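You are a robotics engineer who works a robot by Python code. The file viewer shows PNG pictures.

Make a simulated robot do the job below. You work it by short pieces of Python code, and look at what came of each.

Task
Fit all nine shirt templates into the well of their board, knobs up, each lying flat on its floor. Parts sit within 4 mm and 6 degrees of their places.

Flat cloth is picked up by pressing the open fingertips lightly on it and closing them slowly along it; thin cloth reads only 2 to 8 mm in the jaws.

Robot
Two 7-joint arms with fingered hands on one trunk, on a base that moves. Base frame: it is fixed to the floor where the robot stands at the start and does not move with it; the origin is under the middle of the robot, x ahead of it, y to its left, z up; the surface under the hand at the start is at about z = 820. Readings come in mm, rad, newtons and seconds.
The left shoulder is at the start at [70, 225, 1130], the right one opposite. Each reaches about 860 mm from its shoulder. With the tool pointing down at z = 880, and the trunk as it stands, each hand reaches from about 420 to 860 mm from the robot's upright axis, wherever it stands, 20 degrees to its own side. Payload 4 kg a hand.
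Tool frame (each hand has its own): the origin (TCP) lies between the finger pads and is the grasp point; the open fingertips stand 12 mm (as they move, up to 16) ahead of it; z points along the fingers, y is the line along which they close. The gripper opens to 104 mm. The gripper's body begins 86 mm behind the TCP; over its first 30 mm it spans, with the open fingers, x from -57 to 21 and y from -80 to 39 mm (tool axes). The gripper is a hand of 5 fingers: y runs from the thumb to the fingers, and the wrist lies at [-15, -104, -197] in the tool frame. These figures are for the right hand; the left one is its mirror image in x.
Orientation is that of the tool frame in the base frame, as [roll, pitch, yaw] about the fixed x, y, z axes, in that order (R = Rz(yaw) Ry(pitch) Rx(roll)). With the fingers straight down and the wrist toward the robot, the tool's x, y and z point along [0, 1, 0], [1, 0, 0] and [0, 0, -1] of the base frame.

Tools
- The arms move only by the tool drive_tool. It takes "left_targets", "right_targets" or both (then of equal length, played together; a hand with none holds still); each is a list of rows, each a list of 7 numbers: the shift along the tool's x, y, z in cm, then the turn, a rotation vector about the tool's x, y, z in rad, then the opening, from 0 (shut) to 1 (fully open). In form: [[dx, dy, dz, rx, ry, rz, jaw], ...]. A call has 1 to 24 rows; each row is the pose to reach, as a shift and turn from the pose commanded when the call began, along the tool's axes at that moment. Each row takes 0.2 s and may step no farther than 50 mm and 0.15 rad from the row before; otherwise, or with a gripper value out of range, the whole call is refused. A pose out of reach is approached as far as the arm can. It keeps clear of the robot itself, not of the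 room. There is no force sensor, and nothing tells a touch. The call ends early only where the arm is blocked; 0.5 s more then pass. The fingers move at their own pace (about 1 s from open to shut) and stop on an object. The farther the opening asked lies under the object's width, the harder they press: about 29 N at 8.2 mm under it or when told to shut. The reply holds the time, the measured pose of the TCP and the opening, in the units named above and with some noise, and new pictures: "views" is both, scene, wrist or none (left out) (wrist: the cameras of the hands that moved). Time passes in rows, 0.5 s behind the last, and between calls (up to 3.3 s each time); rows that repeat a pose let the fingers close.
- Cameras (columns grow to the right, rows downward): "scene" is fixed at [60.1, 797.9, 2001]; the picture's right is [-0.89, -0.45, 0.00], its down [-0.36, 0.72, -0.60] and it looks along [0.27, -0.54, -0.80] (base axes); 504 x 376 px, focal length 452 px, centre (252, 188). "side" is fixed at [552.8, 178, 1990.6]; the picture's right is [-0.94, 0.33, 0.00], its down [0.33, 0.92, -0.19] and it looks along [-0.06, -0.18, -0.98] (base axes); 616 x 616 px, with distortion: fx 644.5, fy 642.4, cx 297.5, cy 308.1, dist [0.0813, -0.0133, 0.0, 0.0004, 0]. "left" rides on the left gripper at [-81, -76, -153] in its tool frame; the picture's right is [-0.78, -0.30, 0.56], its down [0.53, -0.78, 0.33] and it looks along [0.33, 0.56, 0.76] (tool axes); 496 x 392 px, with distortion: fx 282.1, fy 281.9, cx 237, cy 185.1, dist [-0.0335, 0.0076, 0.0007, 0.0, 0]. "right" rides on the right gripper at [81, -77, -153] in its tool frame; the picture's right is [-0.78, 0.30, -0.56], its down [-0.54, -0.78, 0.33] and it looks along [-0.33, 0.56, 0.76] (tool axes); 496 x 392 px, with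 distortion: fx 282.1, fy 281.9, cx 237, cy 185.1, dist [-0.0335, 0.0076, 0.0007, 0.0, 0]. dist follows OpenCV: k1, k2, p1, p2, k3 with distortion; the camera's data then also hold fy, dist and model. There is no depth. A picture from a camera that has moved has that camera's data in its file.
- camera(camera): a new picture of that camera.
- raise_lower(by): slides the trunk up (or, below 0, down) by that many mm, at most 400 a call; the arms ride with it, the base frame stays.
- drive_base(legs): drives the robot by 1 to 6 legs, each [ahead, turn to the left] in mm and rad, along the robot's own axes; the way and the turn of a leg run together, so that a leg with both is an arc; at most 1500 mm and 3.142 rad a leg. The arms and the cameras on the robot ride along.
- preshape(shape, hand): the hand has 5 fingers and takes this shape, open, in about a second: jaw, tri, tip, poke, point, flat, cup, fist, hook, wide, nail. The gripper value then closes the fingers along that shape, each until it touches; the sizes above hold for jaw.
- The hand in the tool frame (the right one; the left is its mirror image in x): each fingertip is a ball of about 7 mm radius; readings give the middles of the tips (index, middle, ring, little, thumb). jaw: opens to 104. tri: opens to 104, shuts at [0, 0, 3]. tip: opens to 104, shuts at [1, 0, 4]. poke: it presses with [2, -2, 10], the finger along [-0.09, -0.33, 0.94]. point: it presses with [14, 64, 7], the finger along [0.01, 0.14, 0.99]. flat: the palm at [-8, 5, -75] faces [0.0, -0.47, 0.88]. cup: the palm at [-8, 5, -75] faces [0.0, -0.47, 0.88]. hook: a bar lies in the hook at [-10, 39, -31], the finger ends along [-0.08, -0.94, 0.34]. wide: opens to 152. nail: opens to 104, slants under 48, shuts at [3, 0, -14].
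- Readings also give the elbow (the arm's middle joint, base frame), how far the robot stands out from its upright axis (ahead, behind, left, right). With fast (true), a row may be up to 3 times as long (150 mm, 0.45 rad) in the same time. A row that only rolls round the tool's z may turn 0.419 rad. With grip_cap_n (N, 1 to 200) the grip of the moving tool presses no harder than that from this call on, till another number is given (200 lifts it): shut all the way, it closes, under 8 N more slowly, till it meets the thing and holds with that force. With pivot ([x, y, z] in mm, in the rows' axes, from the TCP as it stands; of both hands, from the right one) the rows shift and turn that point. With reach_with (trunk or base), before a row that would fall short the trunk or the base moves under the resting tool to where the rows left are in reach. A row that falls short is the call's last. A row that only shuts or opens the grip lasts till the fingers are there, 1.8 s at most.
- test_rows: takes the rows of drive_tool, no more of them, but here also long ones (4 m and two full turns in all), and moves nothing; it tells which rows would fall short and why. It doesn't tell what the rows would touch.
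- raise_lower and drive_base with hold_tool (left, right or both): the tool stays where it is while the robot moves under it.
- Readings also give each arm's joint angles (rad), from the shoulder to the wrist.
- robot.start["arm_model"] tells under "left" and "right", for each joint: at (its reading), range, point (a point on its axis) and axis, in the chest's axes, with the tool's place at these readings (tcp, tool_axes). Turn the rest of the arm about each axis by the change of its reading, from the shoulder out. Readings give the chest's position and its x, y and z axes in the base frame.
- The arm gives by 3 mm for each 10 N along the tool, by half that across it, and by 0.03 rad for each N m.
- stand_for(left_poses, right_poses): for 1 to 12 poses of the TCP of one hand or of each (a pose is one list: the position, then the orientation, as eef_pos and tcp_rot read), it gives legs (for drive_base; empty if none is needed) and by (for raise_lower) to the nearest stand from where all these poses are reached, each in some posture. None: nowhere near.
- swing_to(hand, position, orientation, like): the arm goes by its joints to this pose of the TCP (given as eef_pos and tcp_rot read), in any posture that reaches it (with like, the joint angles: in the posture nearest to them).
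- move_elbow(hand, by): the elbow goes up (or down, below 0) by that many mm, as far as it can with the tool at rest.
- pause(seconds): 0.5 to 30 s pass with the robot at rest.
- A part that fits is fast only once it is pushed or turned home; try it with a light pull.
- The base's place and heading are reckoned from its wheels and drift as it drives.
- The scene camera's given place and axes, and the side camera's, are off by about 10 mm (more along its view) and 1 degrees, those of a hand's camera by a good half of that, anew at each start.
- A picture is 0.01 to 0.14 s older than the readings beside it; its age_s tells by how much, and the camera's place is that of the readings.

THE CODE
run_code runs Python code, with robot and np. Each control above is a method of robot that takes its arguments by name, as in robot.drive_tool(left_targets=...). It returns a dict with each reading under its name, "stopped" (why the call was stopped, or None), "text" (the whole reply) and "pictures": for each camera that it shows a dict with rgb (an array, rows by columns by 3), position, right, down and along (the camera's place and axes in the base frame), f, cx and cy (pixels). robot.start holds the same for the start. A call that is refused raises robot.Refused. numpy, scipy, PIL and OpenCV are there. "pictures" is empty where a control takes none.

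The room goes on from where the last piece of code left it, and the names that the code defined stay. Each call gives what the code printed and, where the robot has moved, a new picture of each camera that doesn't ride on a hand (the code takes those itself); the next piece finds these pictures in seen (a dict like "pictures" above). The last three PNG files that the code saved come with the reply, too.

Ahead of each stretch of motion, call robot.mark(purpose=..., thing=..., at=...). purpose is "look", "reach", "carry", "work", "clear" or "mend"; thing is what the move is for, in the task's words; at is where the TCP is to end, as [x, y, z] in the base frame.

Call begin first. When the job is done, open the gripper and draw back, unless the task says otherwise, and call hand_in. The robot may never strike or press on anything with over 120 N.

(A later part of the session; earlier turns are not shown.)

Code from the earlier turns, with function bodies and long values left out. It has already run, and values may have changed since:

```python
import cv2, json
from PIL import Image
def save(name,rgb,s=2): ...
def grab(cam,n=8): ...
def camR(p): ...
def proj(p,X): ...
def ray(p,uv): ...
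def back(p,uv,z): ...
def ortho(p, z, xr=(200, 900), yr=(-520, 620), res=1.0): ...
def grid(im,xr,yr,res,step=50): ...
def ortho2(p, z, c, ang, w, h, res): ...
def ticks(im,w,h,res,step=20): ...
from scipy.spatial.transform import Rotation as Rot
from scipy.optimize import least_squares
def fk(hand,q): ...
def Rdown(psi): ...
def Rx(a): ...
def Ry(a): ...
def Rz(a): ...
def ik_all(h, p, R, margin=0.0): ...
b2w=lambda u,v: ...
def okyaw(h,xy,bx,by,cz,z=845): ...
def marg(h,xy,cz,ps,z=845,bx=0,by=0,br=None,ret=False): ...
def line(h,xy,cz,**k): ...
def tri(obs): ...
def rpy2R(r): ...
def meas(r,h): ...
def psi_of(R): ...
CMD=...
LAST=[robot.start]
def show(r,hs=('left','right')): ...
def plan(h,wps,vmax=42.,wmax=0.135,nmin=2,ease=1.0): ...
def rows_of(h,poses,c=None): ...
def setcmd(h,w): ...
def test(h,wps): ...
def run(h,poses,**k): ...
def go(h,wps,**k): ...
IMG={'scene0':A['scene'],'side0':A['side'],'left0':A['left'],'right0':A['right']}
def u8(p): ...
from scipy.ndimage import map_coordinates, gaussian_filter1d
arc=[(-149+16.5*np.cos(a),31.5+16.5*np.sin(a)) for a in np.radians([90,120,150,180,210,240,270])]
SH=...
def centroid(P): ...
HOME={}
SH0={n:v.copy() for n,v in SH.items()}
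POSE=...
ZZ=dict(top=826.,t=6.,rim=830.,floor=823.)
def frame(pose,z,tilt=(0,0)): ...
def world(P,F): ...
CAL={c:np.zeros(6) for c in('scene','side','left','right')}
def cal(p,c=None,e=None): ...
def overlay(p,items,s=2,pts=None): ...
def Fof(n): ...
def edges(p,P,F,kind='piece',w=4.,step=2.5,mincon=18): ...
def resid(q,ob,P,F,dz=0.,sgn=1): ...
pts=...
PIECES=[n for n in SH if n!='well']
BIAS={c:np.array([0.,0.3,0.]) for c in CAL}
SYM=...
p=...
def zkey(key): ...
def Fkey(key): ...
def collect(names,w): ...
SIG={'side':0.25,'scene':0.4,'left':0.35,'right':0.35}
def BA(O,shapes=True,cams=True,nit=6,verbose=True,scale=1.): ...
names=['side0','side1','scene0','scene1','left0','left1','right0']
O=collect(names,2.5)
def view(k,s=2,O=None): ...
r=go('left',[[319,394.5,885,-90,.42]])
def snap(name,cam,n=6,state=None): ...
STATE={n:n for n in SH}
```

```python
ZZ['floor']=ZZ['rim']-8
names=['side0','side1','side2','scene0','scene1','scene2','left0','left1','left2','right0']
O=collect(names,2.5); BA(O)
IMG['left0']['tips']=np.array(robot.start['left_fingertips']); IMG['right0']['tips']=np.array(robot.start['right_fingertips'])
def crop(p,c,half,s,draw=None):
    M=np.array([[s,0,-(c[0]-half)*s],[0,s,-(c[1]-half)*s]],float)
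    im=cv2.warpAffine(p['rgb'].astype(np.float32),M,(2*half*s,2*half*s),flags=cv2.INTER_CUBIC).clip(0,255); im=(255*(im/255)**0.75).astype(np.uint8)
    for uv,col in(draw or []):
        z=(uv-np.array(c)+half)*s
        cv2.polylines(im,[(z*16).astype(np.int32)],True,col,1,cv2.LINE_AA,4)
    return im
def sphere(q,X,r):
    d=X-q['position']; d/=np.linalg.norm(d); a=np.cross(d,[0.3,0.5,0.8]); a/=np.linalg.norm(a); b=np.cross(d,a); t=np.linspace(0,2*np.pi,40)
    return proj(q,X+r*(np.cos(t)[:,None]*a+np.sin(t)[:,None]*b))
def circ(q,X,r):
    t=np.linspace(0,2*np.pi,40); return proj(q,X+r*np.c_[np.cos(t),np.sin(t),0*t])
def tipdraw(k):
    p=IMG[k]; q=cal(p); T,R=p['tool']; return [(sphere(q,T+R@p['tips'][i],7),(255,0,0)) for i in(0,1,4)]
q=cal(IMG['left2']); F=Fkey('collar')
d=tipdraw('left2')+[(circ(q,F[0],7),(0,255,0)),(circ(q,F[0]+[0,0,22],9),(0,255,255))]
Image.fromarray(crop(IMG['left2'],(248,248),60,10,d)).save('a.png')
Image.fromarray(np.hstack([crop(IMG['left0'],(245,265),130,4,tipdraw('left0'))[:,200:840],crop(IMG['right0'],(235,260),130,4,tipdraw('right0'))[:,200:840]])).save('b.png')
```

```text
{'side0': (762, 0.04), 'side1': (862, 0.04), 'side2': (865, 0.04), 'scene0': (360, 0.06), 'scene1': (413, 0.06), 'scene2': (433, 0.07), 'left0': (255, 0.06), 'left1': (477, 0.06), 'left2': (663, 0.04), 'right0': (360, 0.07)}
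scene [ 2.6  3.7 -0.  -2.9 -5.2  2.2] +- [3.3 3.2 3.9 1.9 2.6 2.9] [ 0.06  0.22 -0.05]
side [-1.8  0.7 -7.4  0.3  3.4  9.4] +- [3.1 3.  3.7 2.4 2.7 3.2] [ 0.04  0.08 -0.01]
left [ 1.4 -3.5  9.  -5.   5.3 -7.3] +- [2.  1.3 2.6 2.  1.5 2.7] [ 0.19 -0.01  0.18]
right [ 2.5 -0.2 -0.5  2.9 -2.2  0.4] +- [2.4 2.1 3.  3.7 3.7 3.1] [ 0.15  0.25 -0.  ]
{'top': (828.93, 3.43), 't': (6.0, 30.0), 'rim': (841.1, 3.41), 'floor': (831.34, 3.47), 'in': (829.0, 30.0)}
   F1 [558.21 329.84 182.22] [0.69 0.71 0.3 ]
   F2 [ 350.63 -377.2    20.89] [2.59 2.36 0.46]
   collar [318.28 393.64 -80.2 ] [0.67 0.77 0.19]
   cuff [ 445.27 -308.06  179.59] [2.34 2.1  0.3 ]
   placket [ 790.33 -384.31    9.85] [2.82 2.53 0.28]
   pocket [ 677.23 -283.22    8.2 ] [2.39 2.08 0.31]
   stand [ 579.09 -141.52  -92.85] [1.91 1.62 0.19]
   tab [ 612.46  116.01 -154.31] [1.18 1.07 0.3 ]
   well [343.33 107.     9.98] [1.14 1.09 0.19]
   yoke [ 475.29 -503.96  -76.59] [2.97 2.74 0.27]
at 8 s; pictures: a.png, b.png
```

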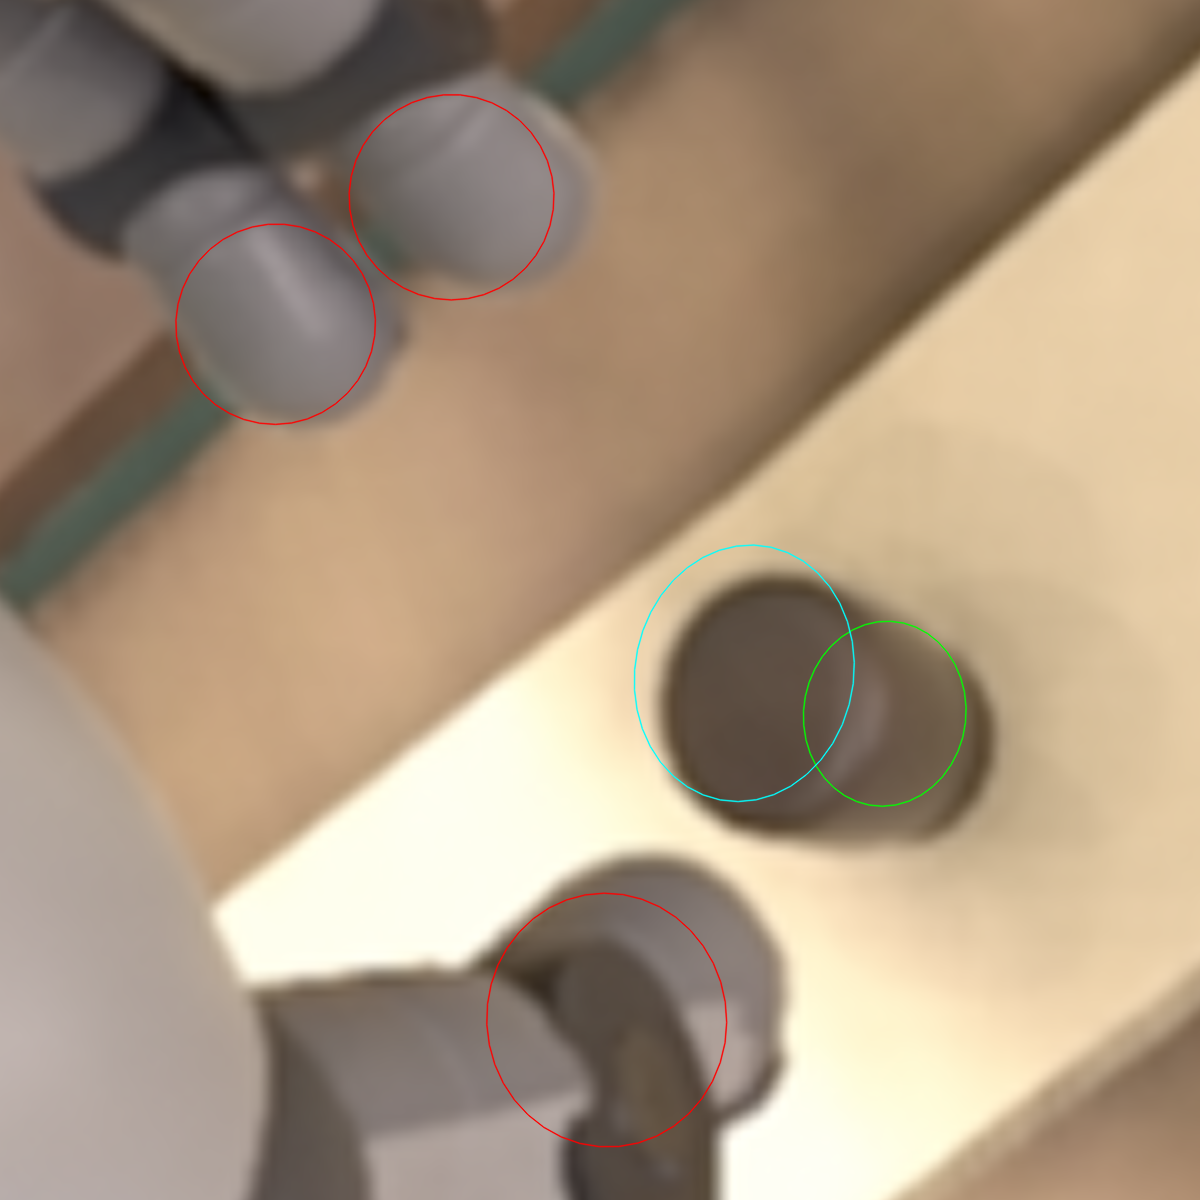

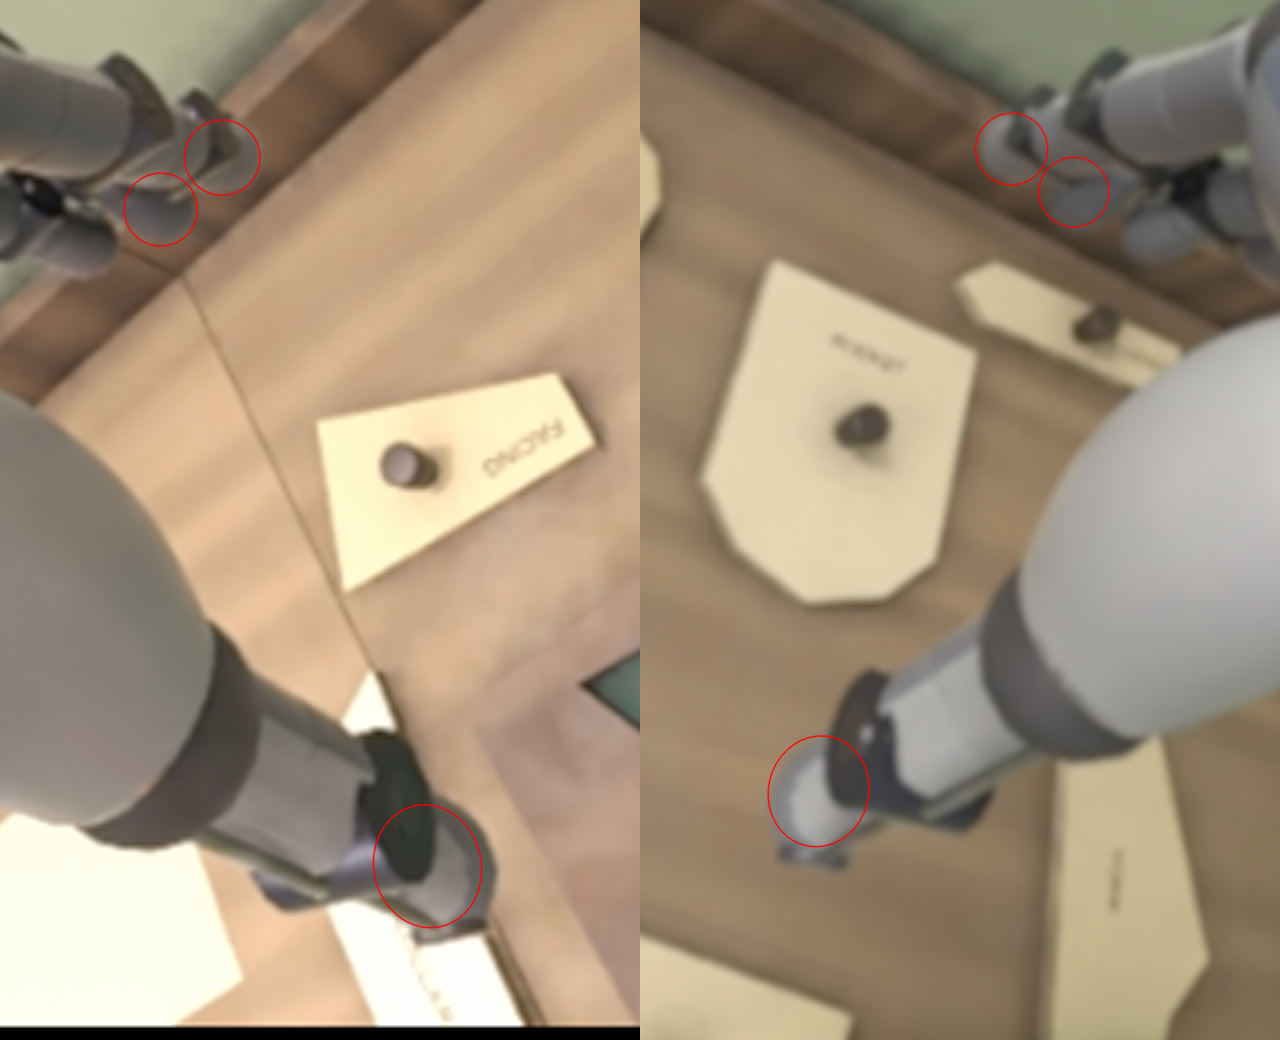

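```python
KN={n:np.zeros(2) for n in PIECES}; KG=np.array([22.,9.,8.]); KN['collar']=np.array([0,-2.3])
TH=np.linspace(0,2*np.pi,48,endpoint=False); DIRS=np.c_[np.cos(TH),np.sin(TH)]
def knobpts(q,F,kn,kg):
    c=np.c_[DIRS,0*TH]; b=np.r_[kn,0]
    L=np.vstack([b+kg[2]*c,b+kg[1]*c+[0,0,kg[0]-1],b+(kg[1]-1)*c+[0,0,kg[0]]]); return proj(q,F[0]+L@F[1].T)
def knobobs(p,F,kn,w=3.):
    q=cal(p); U=knobpts(q,F,kn,KG); out=[]
    if not(np.all(U>8) and U[:,0].max()<p['rgb'].shape[1]-9 and U[:,1].max()<p['rgb'].shape[0]-9): return np.zeros((0,4))
    for d in DIRS[::2]:
        u=U[(U@d).argmax()]; o=np.arange(-w-3,w+3.01,0.25); G=u+o[:,None]*d
        pr=np.stack([map_coordinates(p['rgb'][...,k],[G[:,1],G[:,0]],order=1) for k in range(3)],-1)
        g=gaussian_filter1d(pr[:,1],2,order=1); k=np.where(np.abs(o)<=w,g,0).argmax()
        if abs(o[k])>w-0.3: continue
        ci,co=pr[k-8],pr[k+8]
        if not(co[1]>1.5*ci[1] and co[1]>0.78*co[0] and co[0]>115 and(co[2]<0.86*co[0] or co[0]>240)): continue
        sl=slice(k-5,k+6); ww=np.clip(g[sl]-0.45*g[k],0,None); out.append([*(u+d*(ww*o[sl]).sum()/ww.sum()),*d])
    return np.array(out).reshape(-1,4)
def fitknobs(names):
    global KG
    for it in range(3):
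        KO=[(IMG[k],n,Fkey(key),knobobs(IMG[k],Fkey(key),KN[n])) for k in names for n,key in IMG[k]['state'].items() if key and n!='well']
        KO=[(cal(p),n,F,o) for p,n,F,o in KO if len(o)>=10]
        def f(x):
            r=[(o[:,:2]*o[:,2:]).sum(1)-(knobpts(q,F,x[3+2*PIECES.index(n):][:2],x[:3])@o[:,2:].T).max(0) for q,n,F,o in KO]
            return np.concatenate(r+[0.02*x[3:]])
        s=least_squares(f,np.r_[KG,np.ravel([KN[n] for n in PIECES])],loss='cauchy',f_scale=0.3); KG=s.x[:3]
        for i,n in enumerate(PIECES): KN[n]=s.x[3+2*i:5+2*i]
    print('knob h,r_top,r_base',KG.round(2),np.median(np.abs(s.fun)).round(2),{n:(KN[n].round(1).tolist(),sum(o[1]==n for o in KO)) for n in PIECES})
fitknobs(names)
def knobxy(n,key=None): F=Fkey(key or n); return world(KN[n][None],F)[0]
for n in SH: print(n,(SH[n]+HOME[n]).round(1).tolist())
p=IMG['left2']; q=cal(p); F=Fkey('stand'); d=[(proj(q,world(SH['stand'],F)-[0,0,dz]),c) for dz,c in((0,(255,0,0)),(8,(0,0,255)))]
a=crop(p,(70,110),30,10,d)
F=Fkey('F1'); d=[(proj(q,world(SH['F1'],F)-[0,0,dz]),c) for dz,c in((0,(255,0,0)),(8,(0,0,255)))]
b=crop(p,(105,335),30,10,d)
Image.fromarray(np.vstack([np.hstack([a,b]),np.hstack([crop(p,(70,110),30,10),crop(p,(105,335),30,10)])])).save('a.png')
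print(knobxy('collar'))
```

```text
knob h,r_top,r_base [20.23  9.5   7.22] 0.16 {'collar': ([0.1, -2.7], 4), 'stand': ([0.0, 0.2], 7), 'pocket': ([0.5, 0.1], 8), 'cuff': ([-0.3, -0.2], 3), 'F1': ([4.6, 0.4], 8), 'F2': ([-4.1, 0.5], 6), 'yoke': ([0.3, -6.0], 6), 'tab': ([-1.5, 0.2], 8), 'placket': ([0.1, 0.0], 8)}
collar [[-146.1, 79.2], [146.1, 79.2], [173.4, 143.7], [82.9, 133.9], [0.0, 130.7], [-82.9, 134.0], [-173.4, 143.7]]
stand [[-169.5, 49.6], [169.5, 49.6], [163.5, 66.3], [146.3, 77.9], [-146.3, 77.9], [-163.5, 66.3]]
pocket [[-55.7, 48.1], [-55.5, -52.9], [-34.8, -74.9], [0.0, -86.4], [34.9, -74.9], [55.5, -52.9], [55.7, 48.1]]
cuff [[56.3, -18.6], [169.5, -18.9], [187.4, -1.2], [187.4, 30.2], [169.5, 47.9], [56.3, 47.6]]
F1 [[56.2, -52.3], [164.8, -93.8], [182.4, -19.6], [56.1, -19.6]]
F2 [[-56.1, -19.6], [-182.4, -19.6], [-164.8, -93.8], [-56.2, -52.3]]
yoke [[-169.5, -141.1], [169.5, -141.1], [165.7, -95.5], [56.8, -54.0], [35.3, -76.2], [0.0, -88.1], [-35.3, -76.2], [-56.8, -54.0], [-165.7, -95.5]]
tab [[-57.1, 15.3], [-57.1, 47.7], [-149.0, 47.7], [-157.2, 45.8], [-163.1, 39.6], [-165.3, 31.5], [-163.1, 23.4], [-157.2, 17.2], [-149.0, 15.3]]
placket [[-57.4, -18.7], [-57.4, 13.7], [-183.9, 13.7], [-201.7, -2.5], [-183.9, -18.7]]
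well [[-171.1, -143.1], [171.1, -143.1], [167.4, -96.4], [185.5, -19.7], [172.1, -19.6], [189.4, -2.0], [189.2, 29.7], [171.3, 48.1], [165.2, 66.3], [147.4, 78.5], [175.7, 145.3], [86.3, 135.8], [0.0, 132.1], [-86.3, 135.8], [-175.7, 145.3], [-147.4, 78.5], [-165.2, 66.3], [-171.5, 47.5], [-154.5, 47.5], [-163.3, 41.4], [-166.6, 32.2], [-164.3, 20.9], [-155.0, 14.7], [-185.1, 14.5], [-203.7, -3.2], [-185.6, -20.2], [-167.4, -96.4]]
[317.68962186 396.26015904 828.93391017]
at 8 s; pictures: a.png
```

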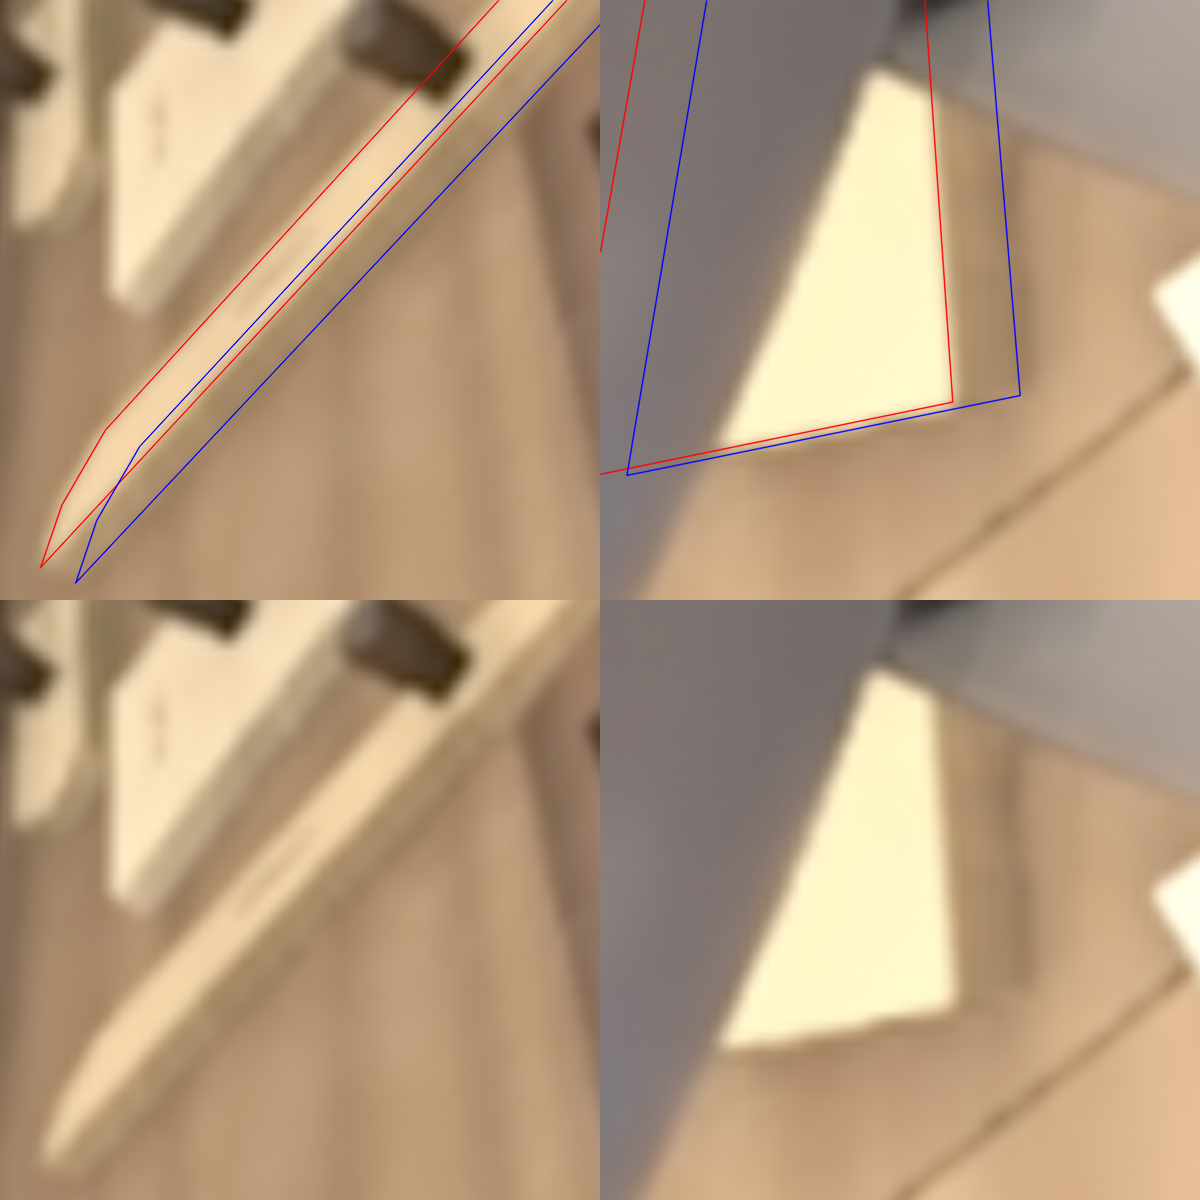

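```python
from matplotlib.path import Path as MP
```

```text
Traceback (most recent call last):
  File "code18", line 2, in <module>
    from matplotlib.path import Path as MP
ModuleNotFoundError: No module named 'matplotlib'
at 8 s; pictures: none, as the robot has not moved
```

```python
def sdist(X,P):
    A_=P[None];B_=np.roll(P,-1,0)[None];X_=X[:,None];E=B_-A_
    t=np.clip(((X_-A_)*E).sum(-1)/(E*E).sum(-1),0,1); d=np.linalg.norm(X_-A_-t[...,None]*E,axis=-1).min(1)
    c=((A_[...,1]>X_[...,1])!=(B_[...,1]>X_[...,1]))&(X_[...,0]<A_[...,0]+(X_[...,1]-A_[...,1])*E[...,0]/np.where(E[...,1]==0,1e-9,E[...,1]))
    return np.where(c.sum(1)%2==1,-d,d)
def samples(P,step=8,m=3):
    out=[]
    for a,b in zip(P,np.roll(P,-1,0)):
        L=np.linalg.norm(b-a); n=max(1,int((L-2*m)/step)+1); s=np.linspace(m,L-m,n) if n>1 else np.array([L/2]); out.append(a+(b-a)*(s/L)[:,None])
    return np.vstack(out)
def layout():
    def f(x):
        Ps={n:SH[n]+x[1+2*i:3+2*i] for i,n in enumerate(PIECES)}; r=[]
        for n in PIECES:
            X=samples(Ps[n]); r.append(np.min([sdist(X,Ps[m]) for m in PIECES if m!=n]+[-sdist(X,SH['well'])],0)-x[0])
        return np.concatenate(r)
    s=least_squares(f,np.r_[1.5,np.ravel([HOME[n] for n in PIECES])],loss='soft_l1',f_scale=0.2)
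    for i,n in enumerate(PIECES): HOME[n]=s.x[1+2*i:3+2*i]
    print('gap',s.x[0].round(2),'spread',np.percentile(s.fun,[2,25,75,98]).round(2),{n:HOME[n].round(1).tolist() for n in PIECES})
layout()
def drawlay(Ps,s=2.8):
    im=np.full((int(320*s),int(440*s),3),255,np.uint8); T=lambda P:((P*[1,-1]+[220,160])*s*16).astype(np.int32)
    cv2.polylines(im,[T(SH['well'])],True,(0,0,0),1,cv2.LINE_AA,4)
    for n,P in Ps.items():
        cv2.polylines(im,[T(P)],True,(200,0,0),1,cv2.LINE_AA,4); cv2.putText(im,n,tuple(int(a) for a in T(centroid(P)[0])//16),0,0.6,(0,0,200),1)
    return im
Image.fromarray(drawlay({n:SH[n]+HOME[n] for n in PIECES})).save('a.png')
```

```text
gap 1.55 spread [-0.48 -0.05  0.03  0.33] {'collar': [-0.0, 108.2], 'stand': [0.0, 63.0], 'pocket': [-0.1, -13.9], 'cuff': [120.4, 14.4], 'F1': [124.1, -48.1], 'F2': [-124.2, -48.2], 'yoke': [-0.1, -107.8], 'tab': [-109.5, 31.4], 'placket': [-125.1, -2.6]}
at 8 s; pictures: a.png
```

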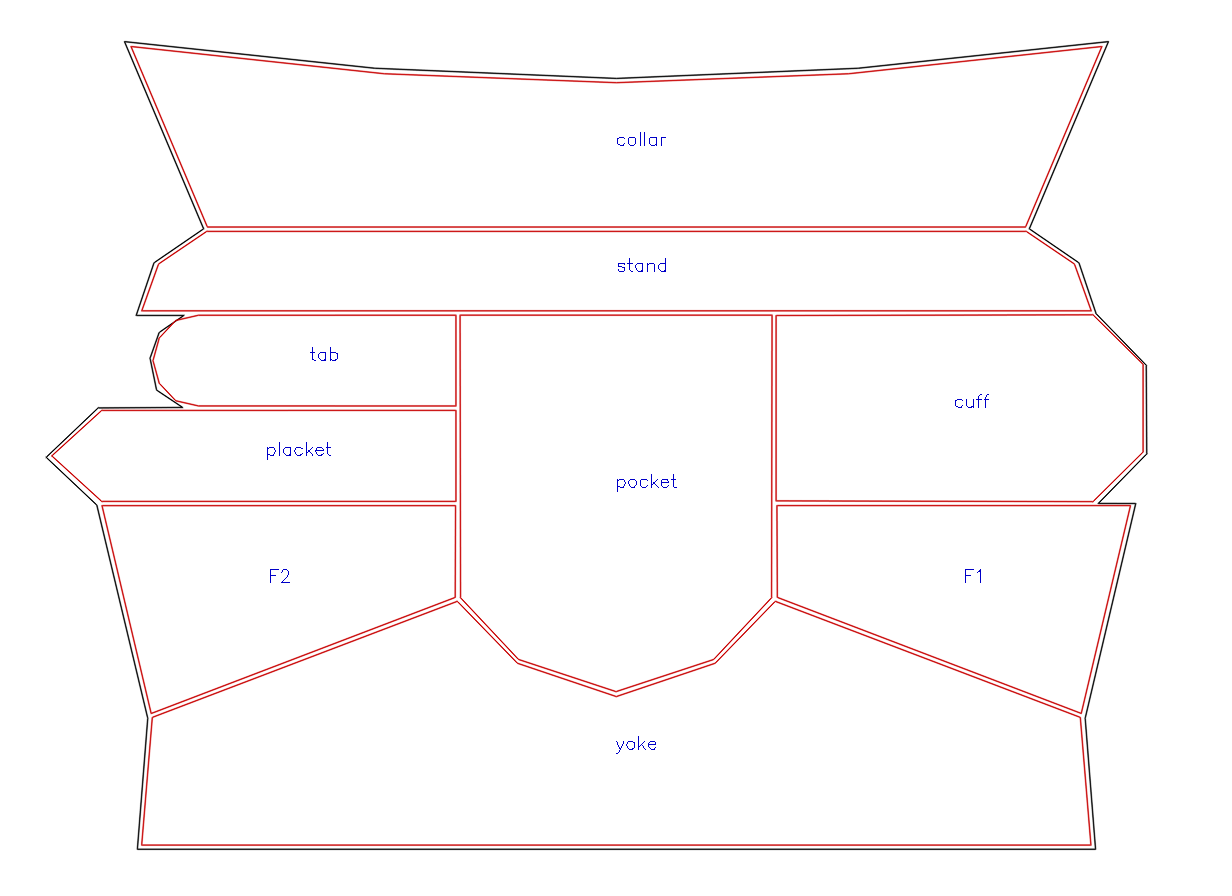

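```python
MOUNT={}
for h in('left','right'):
    p=IMG[h+'0']; T,R=p['tool']; MOUNT[h]=(R.T@(np.array(p['position'])-T),camR(p)@R); print(h,MOUNT[h][0].round(2))
def toolof(p):
    t,M=MOUNT[p['cam']]; R=camR(p).T@M; return np.array(p['position'])-R@t,R
for k in('left1','left2'):
    T,R=toolof(IMG[k]); print(k,T.round(1),round(psi_of(R),2),R[:,2].round(4))
def graspxy(n,h,psi,key=None):
    R=Rdown(np.radians(psi)); return (knobxy(n,key)-R@np.array([0.6 if h=='left' else -0.6,1.3,0]))[:2]
g=graspxy('collar','left',-90); print(g)
robot.mark(purpose='reach',thing='collar template',at=[g[0],g[1],845.5])
P=plan('left',[[g[0],g[1],845.5,-90,.36]],vmax=22)
P=np.vstack([P,np.r_[P[-1][:4],0.]])
r=run('left',P,grip_cap_n=18); print(r['left_fingertips'])
snap('left3','left',state={**STATE,'collar':None})
T,R=toolof(IMG['left3']); print(T.round(1),round(psi_of(R),2),R[:,2].round(4))
p=IMG['left3']
Image.fromarray(overlay(p,[(SH[n],Fkey(n)) for n in('collar','well')],3)).save('a.png')
```

```text
left [ -81.68  -76.12 -153.  ]
right [  80.26  -77.29 -152.83]
left1 [350.6 373.6 999.4] -60.06 [ 0.0049 -0.0039 -1.    ]
left2 [319.1 393.6 882.8] -90.1 [ 0.     -0.0045 -1.    ]
[317.08962186 397.56015904]
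t 10.6 stopped None chest [0.5, -0.0, 1280.3] base [2.2, 0.7, 0.005]
left [317.  397.9 845.5] psi -89.94 z-axis [ 0.003  -0.0036 -1.    ] w 9.1 | cmd [317.1 397.6 845.5] -90.0
   q [0.492, 1.482, -1.201, 1.71, 2.201, -0.881, -1.84] elbow [97.2, 552.8, 1239.8]
[[-9.0, 7.7, 3.6], [8.0, 13.7, 4.2], [25.1, -6.7, -59.1], [36.1, -8.5, -66.5], [0.1, -14.7, 2.9]]
[318.2 397.9 844.2] -89.94 [ 3.e-04 -5.e-03 -1.e+00]
at 11 s; pictures: scene, side, a.png
```

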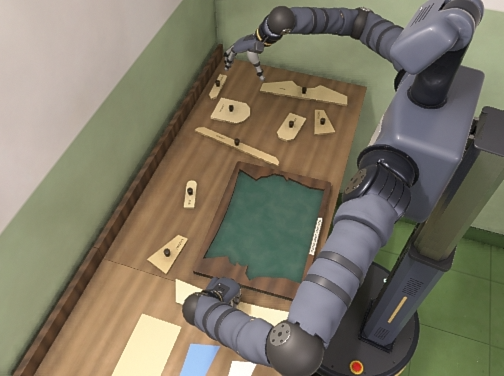

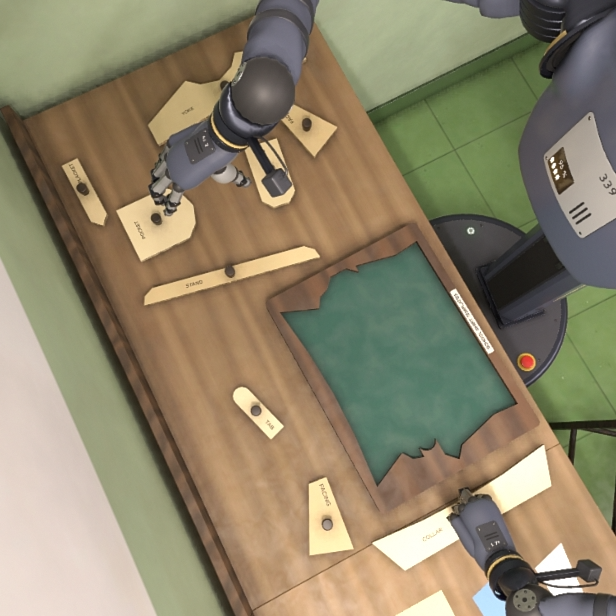

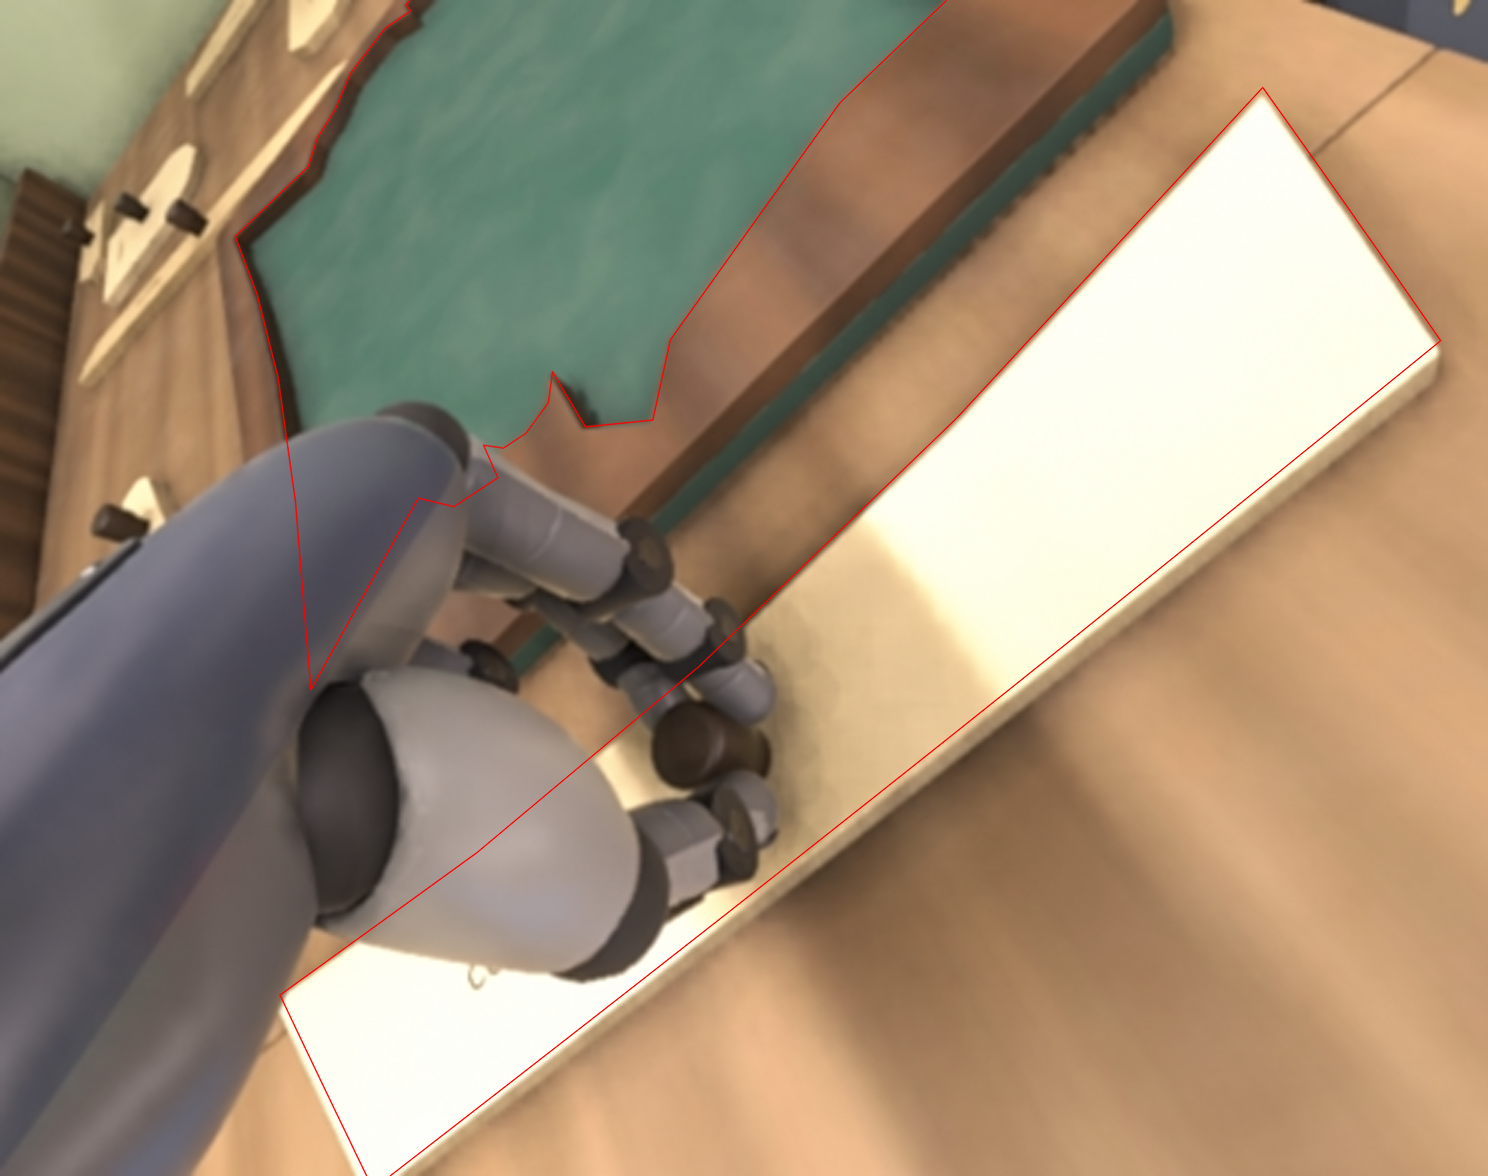

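```python
def pres(p,q,ob,P,F,kind):
    c=p['cam']; b=BIAS[c]; r=resid(q,ob,P,F,sgn=1 if kind=='piece' else -1); s=np.full(len(r),SIG[c])
    if kind=='piece':
        bw=np.clip(ob[:,4]*6,0,None); r=r-b[0]-b[1]*np.minimum(bw,2.5); s=s*(1+0.5*np.minimum(bw,2))
    elif kind=='rim': r=r-b[2]; s=s*1.3
    else: s=s*2
    return r/s
def F6(v): return frame(v[:3],v[3],np.radians(v[4:6]))
ESIG=np.array([.7,.7,.7,2,2,2.])
def locate(keys,n,v0,sig=(3,3,3,1.5,1.5,1.5),ws=(6,3,2.2),free=(),verbose=True,esig=ESIG):
    # pose (x,y,heading,z,tiltx,tilty) of piece n, with the hand camera registered to the things at rest
    ps=[IMG[k] for k in keys]; hs=[p for p in ps if p['cam'] in('left','right')]; v0=np.array(v0,float); v=v0.copy(); sig=np.array(sig,float)
    fr0=np.array([POSE[k] for k in free],float).reshape(-1,3)
    for w in ws:
        OB=[]
        for p in ps:
            ww=w if p['cam'] in('left','right') else min(w,4)
            if n: 
                ob=edges(p,SH[n],F6(v),'piece',w=ww)
                if len(ob): OB.append((p,n,None,'piece',ob))
            for m,key in p['state'].items():
                if key is None or m==n or(p['cam'] not in('left','right') and key not in free): continue
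                kind='rim' if m=='well' else 'piece'; ob=edges(p,SH[m],Fkey(key),kind,w=min(ww,4))
                if len(ob)>3: OB.append((p,m,key,kind,ob))
        def f(x,split=False):
            Q={id(p):cal(p,e=x[6+6*i:12+6*i]) for i,p in enumerate(hs)}; fr=x[6+6*len(hs):].reshape(-1,3); r=[]
            for p,m,key,kind,ob in OB:
                F=F6(x[:6]) if key is None else(frame(fr[free.index(key)],ZZ[zkey(key)]) if key in free else Fkey(key))
                r.append(pres(p,Q.get(id(p)) or cal(p),ob,SH[m],F,kind))
            if split: return r
            r=np.concatenate(r); k=1.2*max(1,w/2.2)**1.5; r=np.sign(r)*k*np.sqrt(np.log1p((r/k)**2))
            return np.r_[r,3*(x[:6]-v0)/sig,3*(x[6:6+6*len(hs)].reshape(-1,6)/esig).ravel(),(fr-fr0).ravel()]
        x=np.r_[v,np.ravel([p.get('e',np.zeros(6)) for p in hs]),np.ravel([POSE[k] for k in free])]
        s=least_squares(f,x,max_nfev=25); x=s.x; v=x[:6]
        for i,p in enumerate(hs): p['e']=x[6+6*i:12+6*i].copy()
        for i,k in enumerate(free): POSE[k]=x[6+6*len(hs):].reshape(-1,3)[i].copy()
    sd=3*np.sqrt(np.diag(np.linalg.inv(s.jac.T@s.jac)))
    if verbose:
        if n: print(n,'pose',v.round(2),'+-',sd[:6].round(2))
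        print('   e',[p['e'].round(1).tolist() for p in hs])
        print('   ',[(o[0]['cam'],o[1],len(r),round(float(np.median(np.abs(r))*SIG[o[0]['cam']]),2)) for o,r in zip(OB,f(x,True))])
        for i,k in enumerate(free): print('   ',k,POSE[k].round(2),sd[6+6*len(hs):].reshape(-1,3)[i].round(2))
    LOC['OB']=OB; return v
LOC={}
def locview(k,n,v,s=2,extra=()):
    p=IMG[k]; pts=[u for o in LOC['OB'] if o[0] is p for u in o[4][:,:2]]
    return overlay(p,([(SH[n],F6(v))] if n else [])+list(extra),s,pts)
def target(n,d=(0,0,0)):
    xy=world((HOME[n]+np.array(d[:2]))[None],Fkey('well'))[0]; return np.array([xy[0],xy[1],POSE['well'][2]+d[2]])
def wrap(a): return (a+180)%360-180
def toolfor(h,v,tg,turn=None):
    # commanded tool x,y,psi that brings the held piece from pose v to pose tg
    da=wrap(tg[2]-v[2]) if turn is None else turn+wrap(tg[2]-v[2]-turn); c=CMD[h]
    xy=tg[:2]+Rz(np.radians(da))[:2,:2]@(c['p'][:2]-v[:2]); return xy[0],xy[1],c['psi']+da
def carried(h,v,c0):
    c=CMD[h]; da=c['psi']-c0['psi']; R=Rz(np.radians(da))[:2,:2]
    return np.r_[c['p'][:2]+R@(v[:2]-c0['p'][:2]),v[2]+da,v[3]+c['p'][2]-c0['p'][2],R@v[4:6]]
STATE['collar']=None
snap('side3','side')
v=locate(['left3','side3'],'collar',np.r_[POSE['collar'],ZZ['top'],0,0],sig=(3,3,3,.3,.2,.2))
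tg=target('collar'); x,y,ps=toolfor('left',v,tg); print(tg,x,y,ps)
c0=dict(CMD['left']); p0=c0['p']; zg=p0[2]
wps=[[p0[0],p0[1],zg+22,-90,0],[p0[0]+8,p0[1]-18,zg+52,-85,0],[x-6,y+14,zg+50,ps-4,0],[x,y,zg+27,ps,0]]
P=plan('left',wps,wmax=0.125,vmax=36); print(len(P)); print(P.round(1))
```

```text
collar pose [ 3.1921e+02  3.9466e+02 -8.0350e+01  8.2889e+02 -5.0000e-02 -2.0000e-02] +- [0.23 0.12 0.06 0.18 0.16 0.11]
   e [[0.4, -0.5, 0.5, -0.8, -0.9, -0.8]]
    [('left', 'collar', 356, 0.04), ('left', 'stand', 99, 0.07), ('left', 'pocket', 43, 0.06), ('left', 'cuff', 10, 0.07), ('left', 'yoke', 24, 0.04), ('left', 'tab', 7, 0.03), ('left', 'placket', 15, 0.15), ('left', 'well', 144, 0.08), ('side', 'collar', 150, 0.05)]
[449.85410411 125.75286148   9.97928376] 446.9698083899604 123.62082068716661 0.3280977121531805
16
[[ 3.171e+02  3.976e+02  8.572e+02 -9.000e+01  0.000e+00]
 [ 3.208e+02  3.891e+02  8.900e+02 -8.770e+01  0.000e+00]
 [ 3.314e+02  3.660e+02  8.975e+02 -8.090e+01  0.000e+00]
 [ 3.415e+02  3.446e+02  8.975e+02 -7.390e+01  0.000e+00]
 [ 3.515e+02  3.238e+02  8.974e+02 -6.690e+01  0.000e+00]
 [ 3.614e+02  3.034e+02  8.974e+02 -6.000e+01  0.000e+00]
 [ 3.713e+02  2.831e+02  8.973e+02 -5.300e+01  0.000e+00]
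 [ 3.811e+02  2.630e+02  8.972e+02 -4.600e+01  0.000e+00]
 [ 3.909e+02  2.429e+02  8.971e+02 -3.900e+01  0.000e+00]
 [ 4.007e+02  2.227e+02  8.969e+02 -3.210e+01  0.000e+00]
 [ 4.105e+02  2.025e+02  8.967e+02 -2.510e+01  0.000e+00]
 [ 4.203e+02  1.820e+02  8.965e+02 -1.810e+01  0.000e+00]
 [ 4.302e+02  1.612e+02  8.961e+02 -1.110e+01  0.000e+00]
 [ 4.402e+02  1.393e+02  8.956e+02 -4.200e+00  0.000e+00]
 [ 4.457e+02  1.267e+02  8.797e+02 -5.000e-01  0.000e+00]
 [ 4.470e+02  1.236e+02  8.725e+02  3.000e-01  0.000e+00]]
at 11 s; pictures: none, as the robot has not moved
```

```python
np.set_printoptions(suppress=True,linewidth=160)
P=plan('left',wps,wmax=0.125,vmax=34,ease=1.6); print(len(P))
robot.mark(purpose='carry',thing='collar template',at=[x,y,zg+27])
r=run('left',P); print(r['left_fingertips'])
snap('left4','left'); snap('side4','side')
v1=carried('left',v,c0); print('expected',v1.round(2))
v1=locate(['left4','side4'],'collar',v1,ws=(8,4,2.2))
print('target',target('collar').round(2))
Image.fromarray(locview('left4','collar',v1,3,[(SH['well'],Fkey('well'))])).save('a.png')
Image.fromarray(locview('side4','collar',v1,2)).save('b.png')
```

```text
17
t 14.4 stopped None chest [0.6, -0.4, 1280.2] base [2.2, 0.7, 0.005]
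left [448.  122.1 871.9] psi 0.18 z-axis [-0.0026  0.002  -1.    ] w 0.0 | cmd [447.  123.6 872.5] 0.33
   q [0.496, 0.668, -1.08, 2.093, 0.161, -1.431, 1.166] elbow [207.3, 413.9, 1047.8]
[[-8.6, 2.7, 3.7], [9.0, 2.9, 2.9], [24.7, -4.5, -66.4], [37.4, -5.1, -70.8], [-0.1, -2.6, 1.0]]
expected [449.85 125.75   9.98 855.89   0.02  -0.05]
collar pose [451.36 125.94   9.37 856.13   0.13  -0.13] +- [1.67 2.98 2.83 1.44 1.49 1.49]
   e [[0.4, 0.1, -0.2, 0.1, -1.1, 0.2]]
    [('left', 'collar', 1, 0.2), ('left', 'tab', 84, 0.05), ('left', 'well', 179, 0.05)]
target [449.85 125.75   9.98]
at 14 s; pictures: scene, side, a.png, b.png
```

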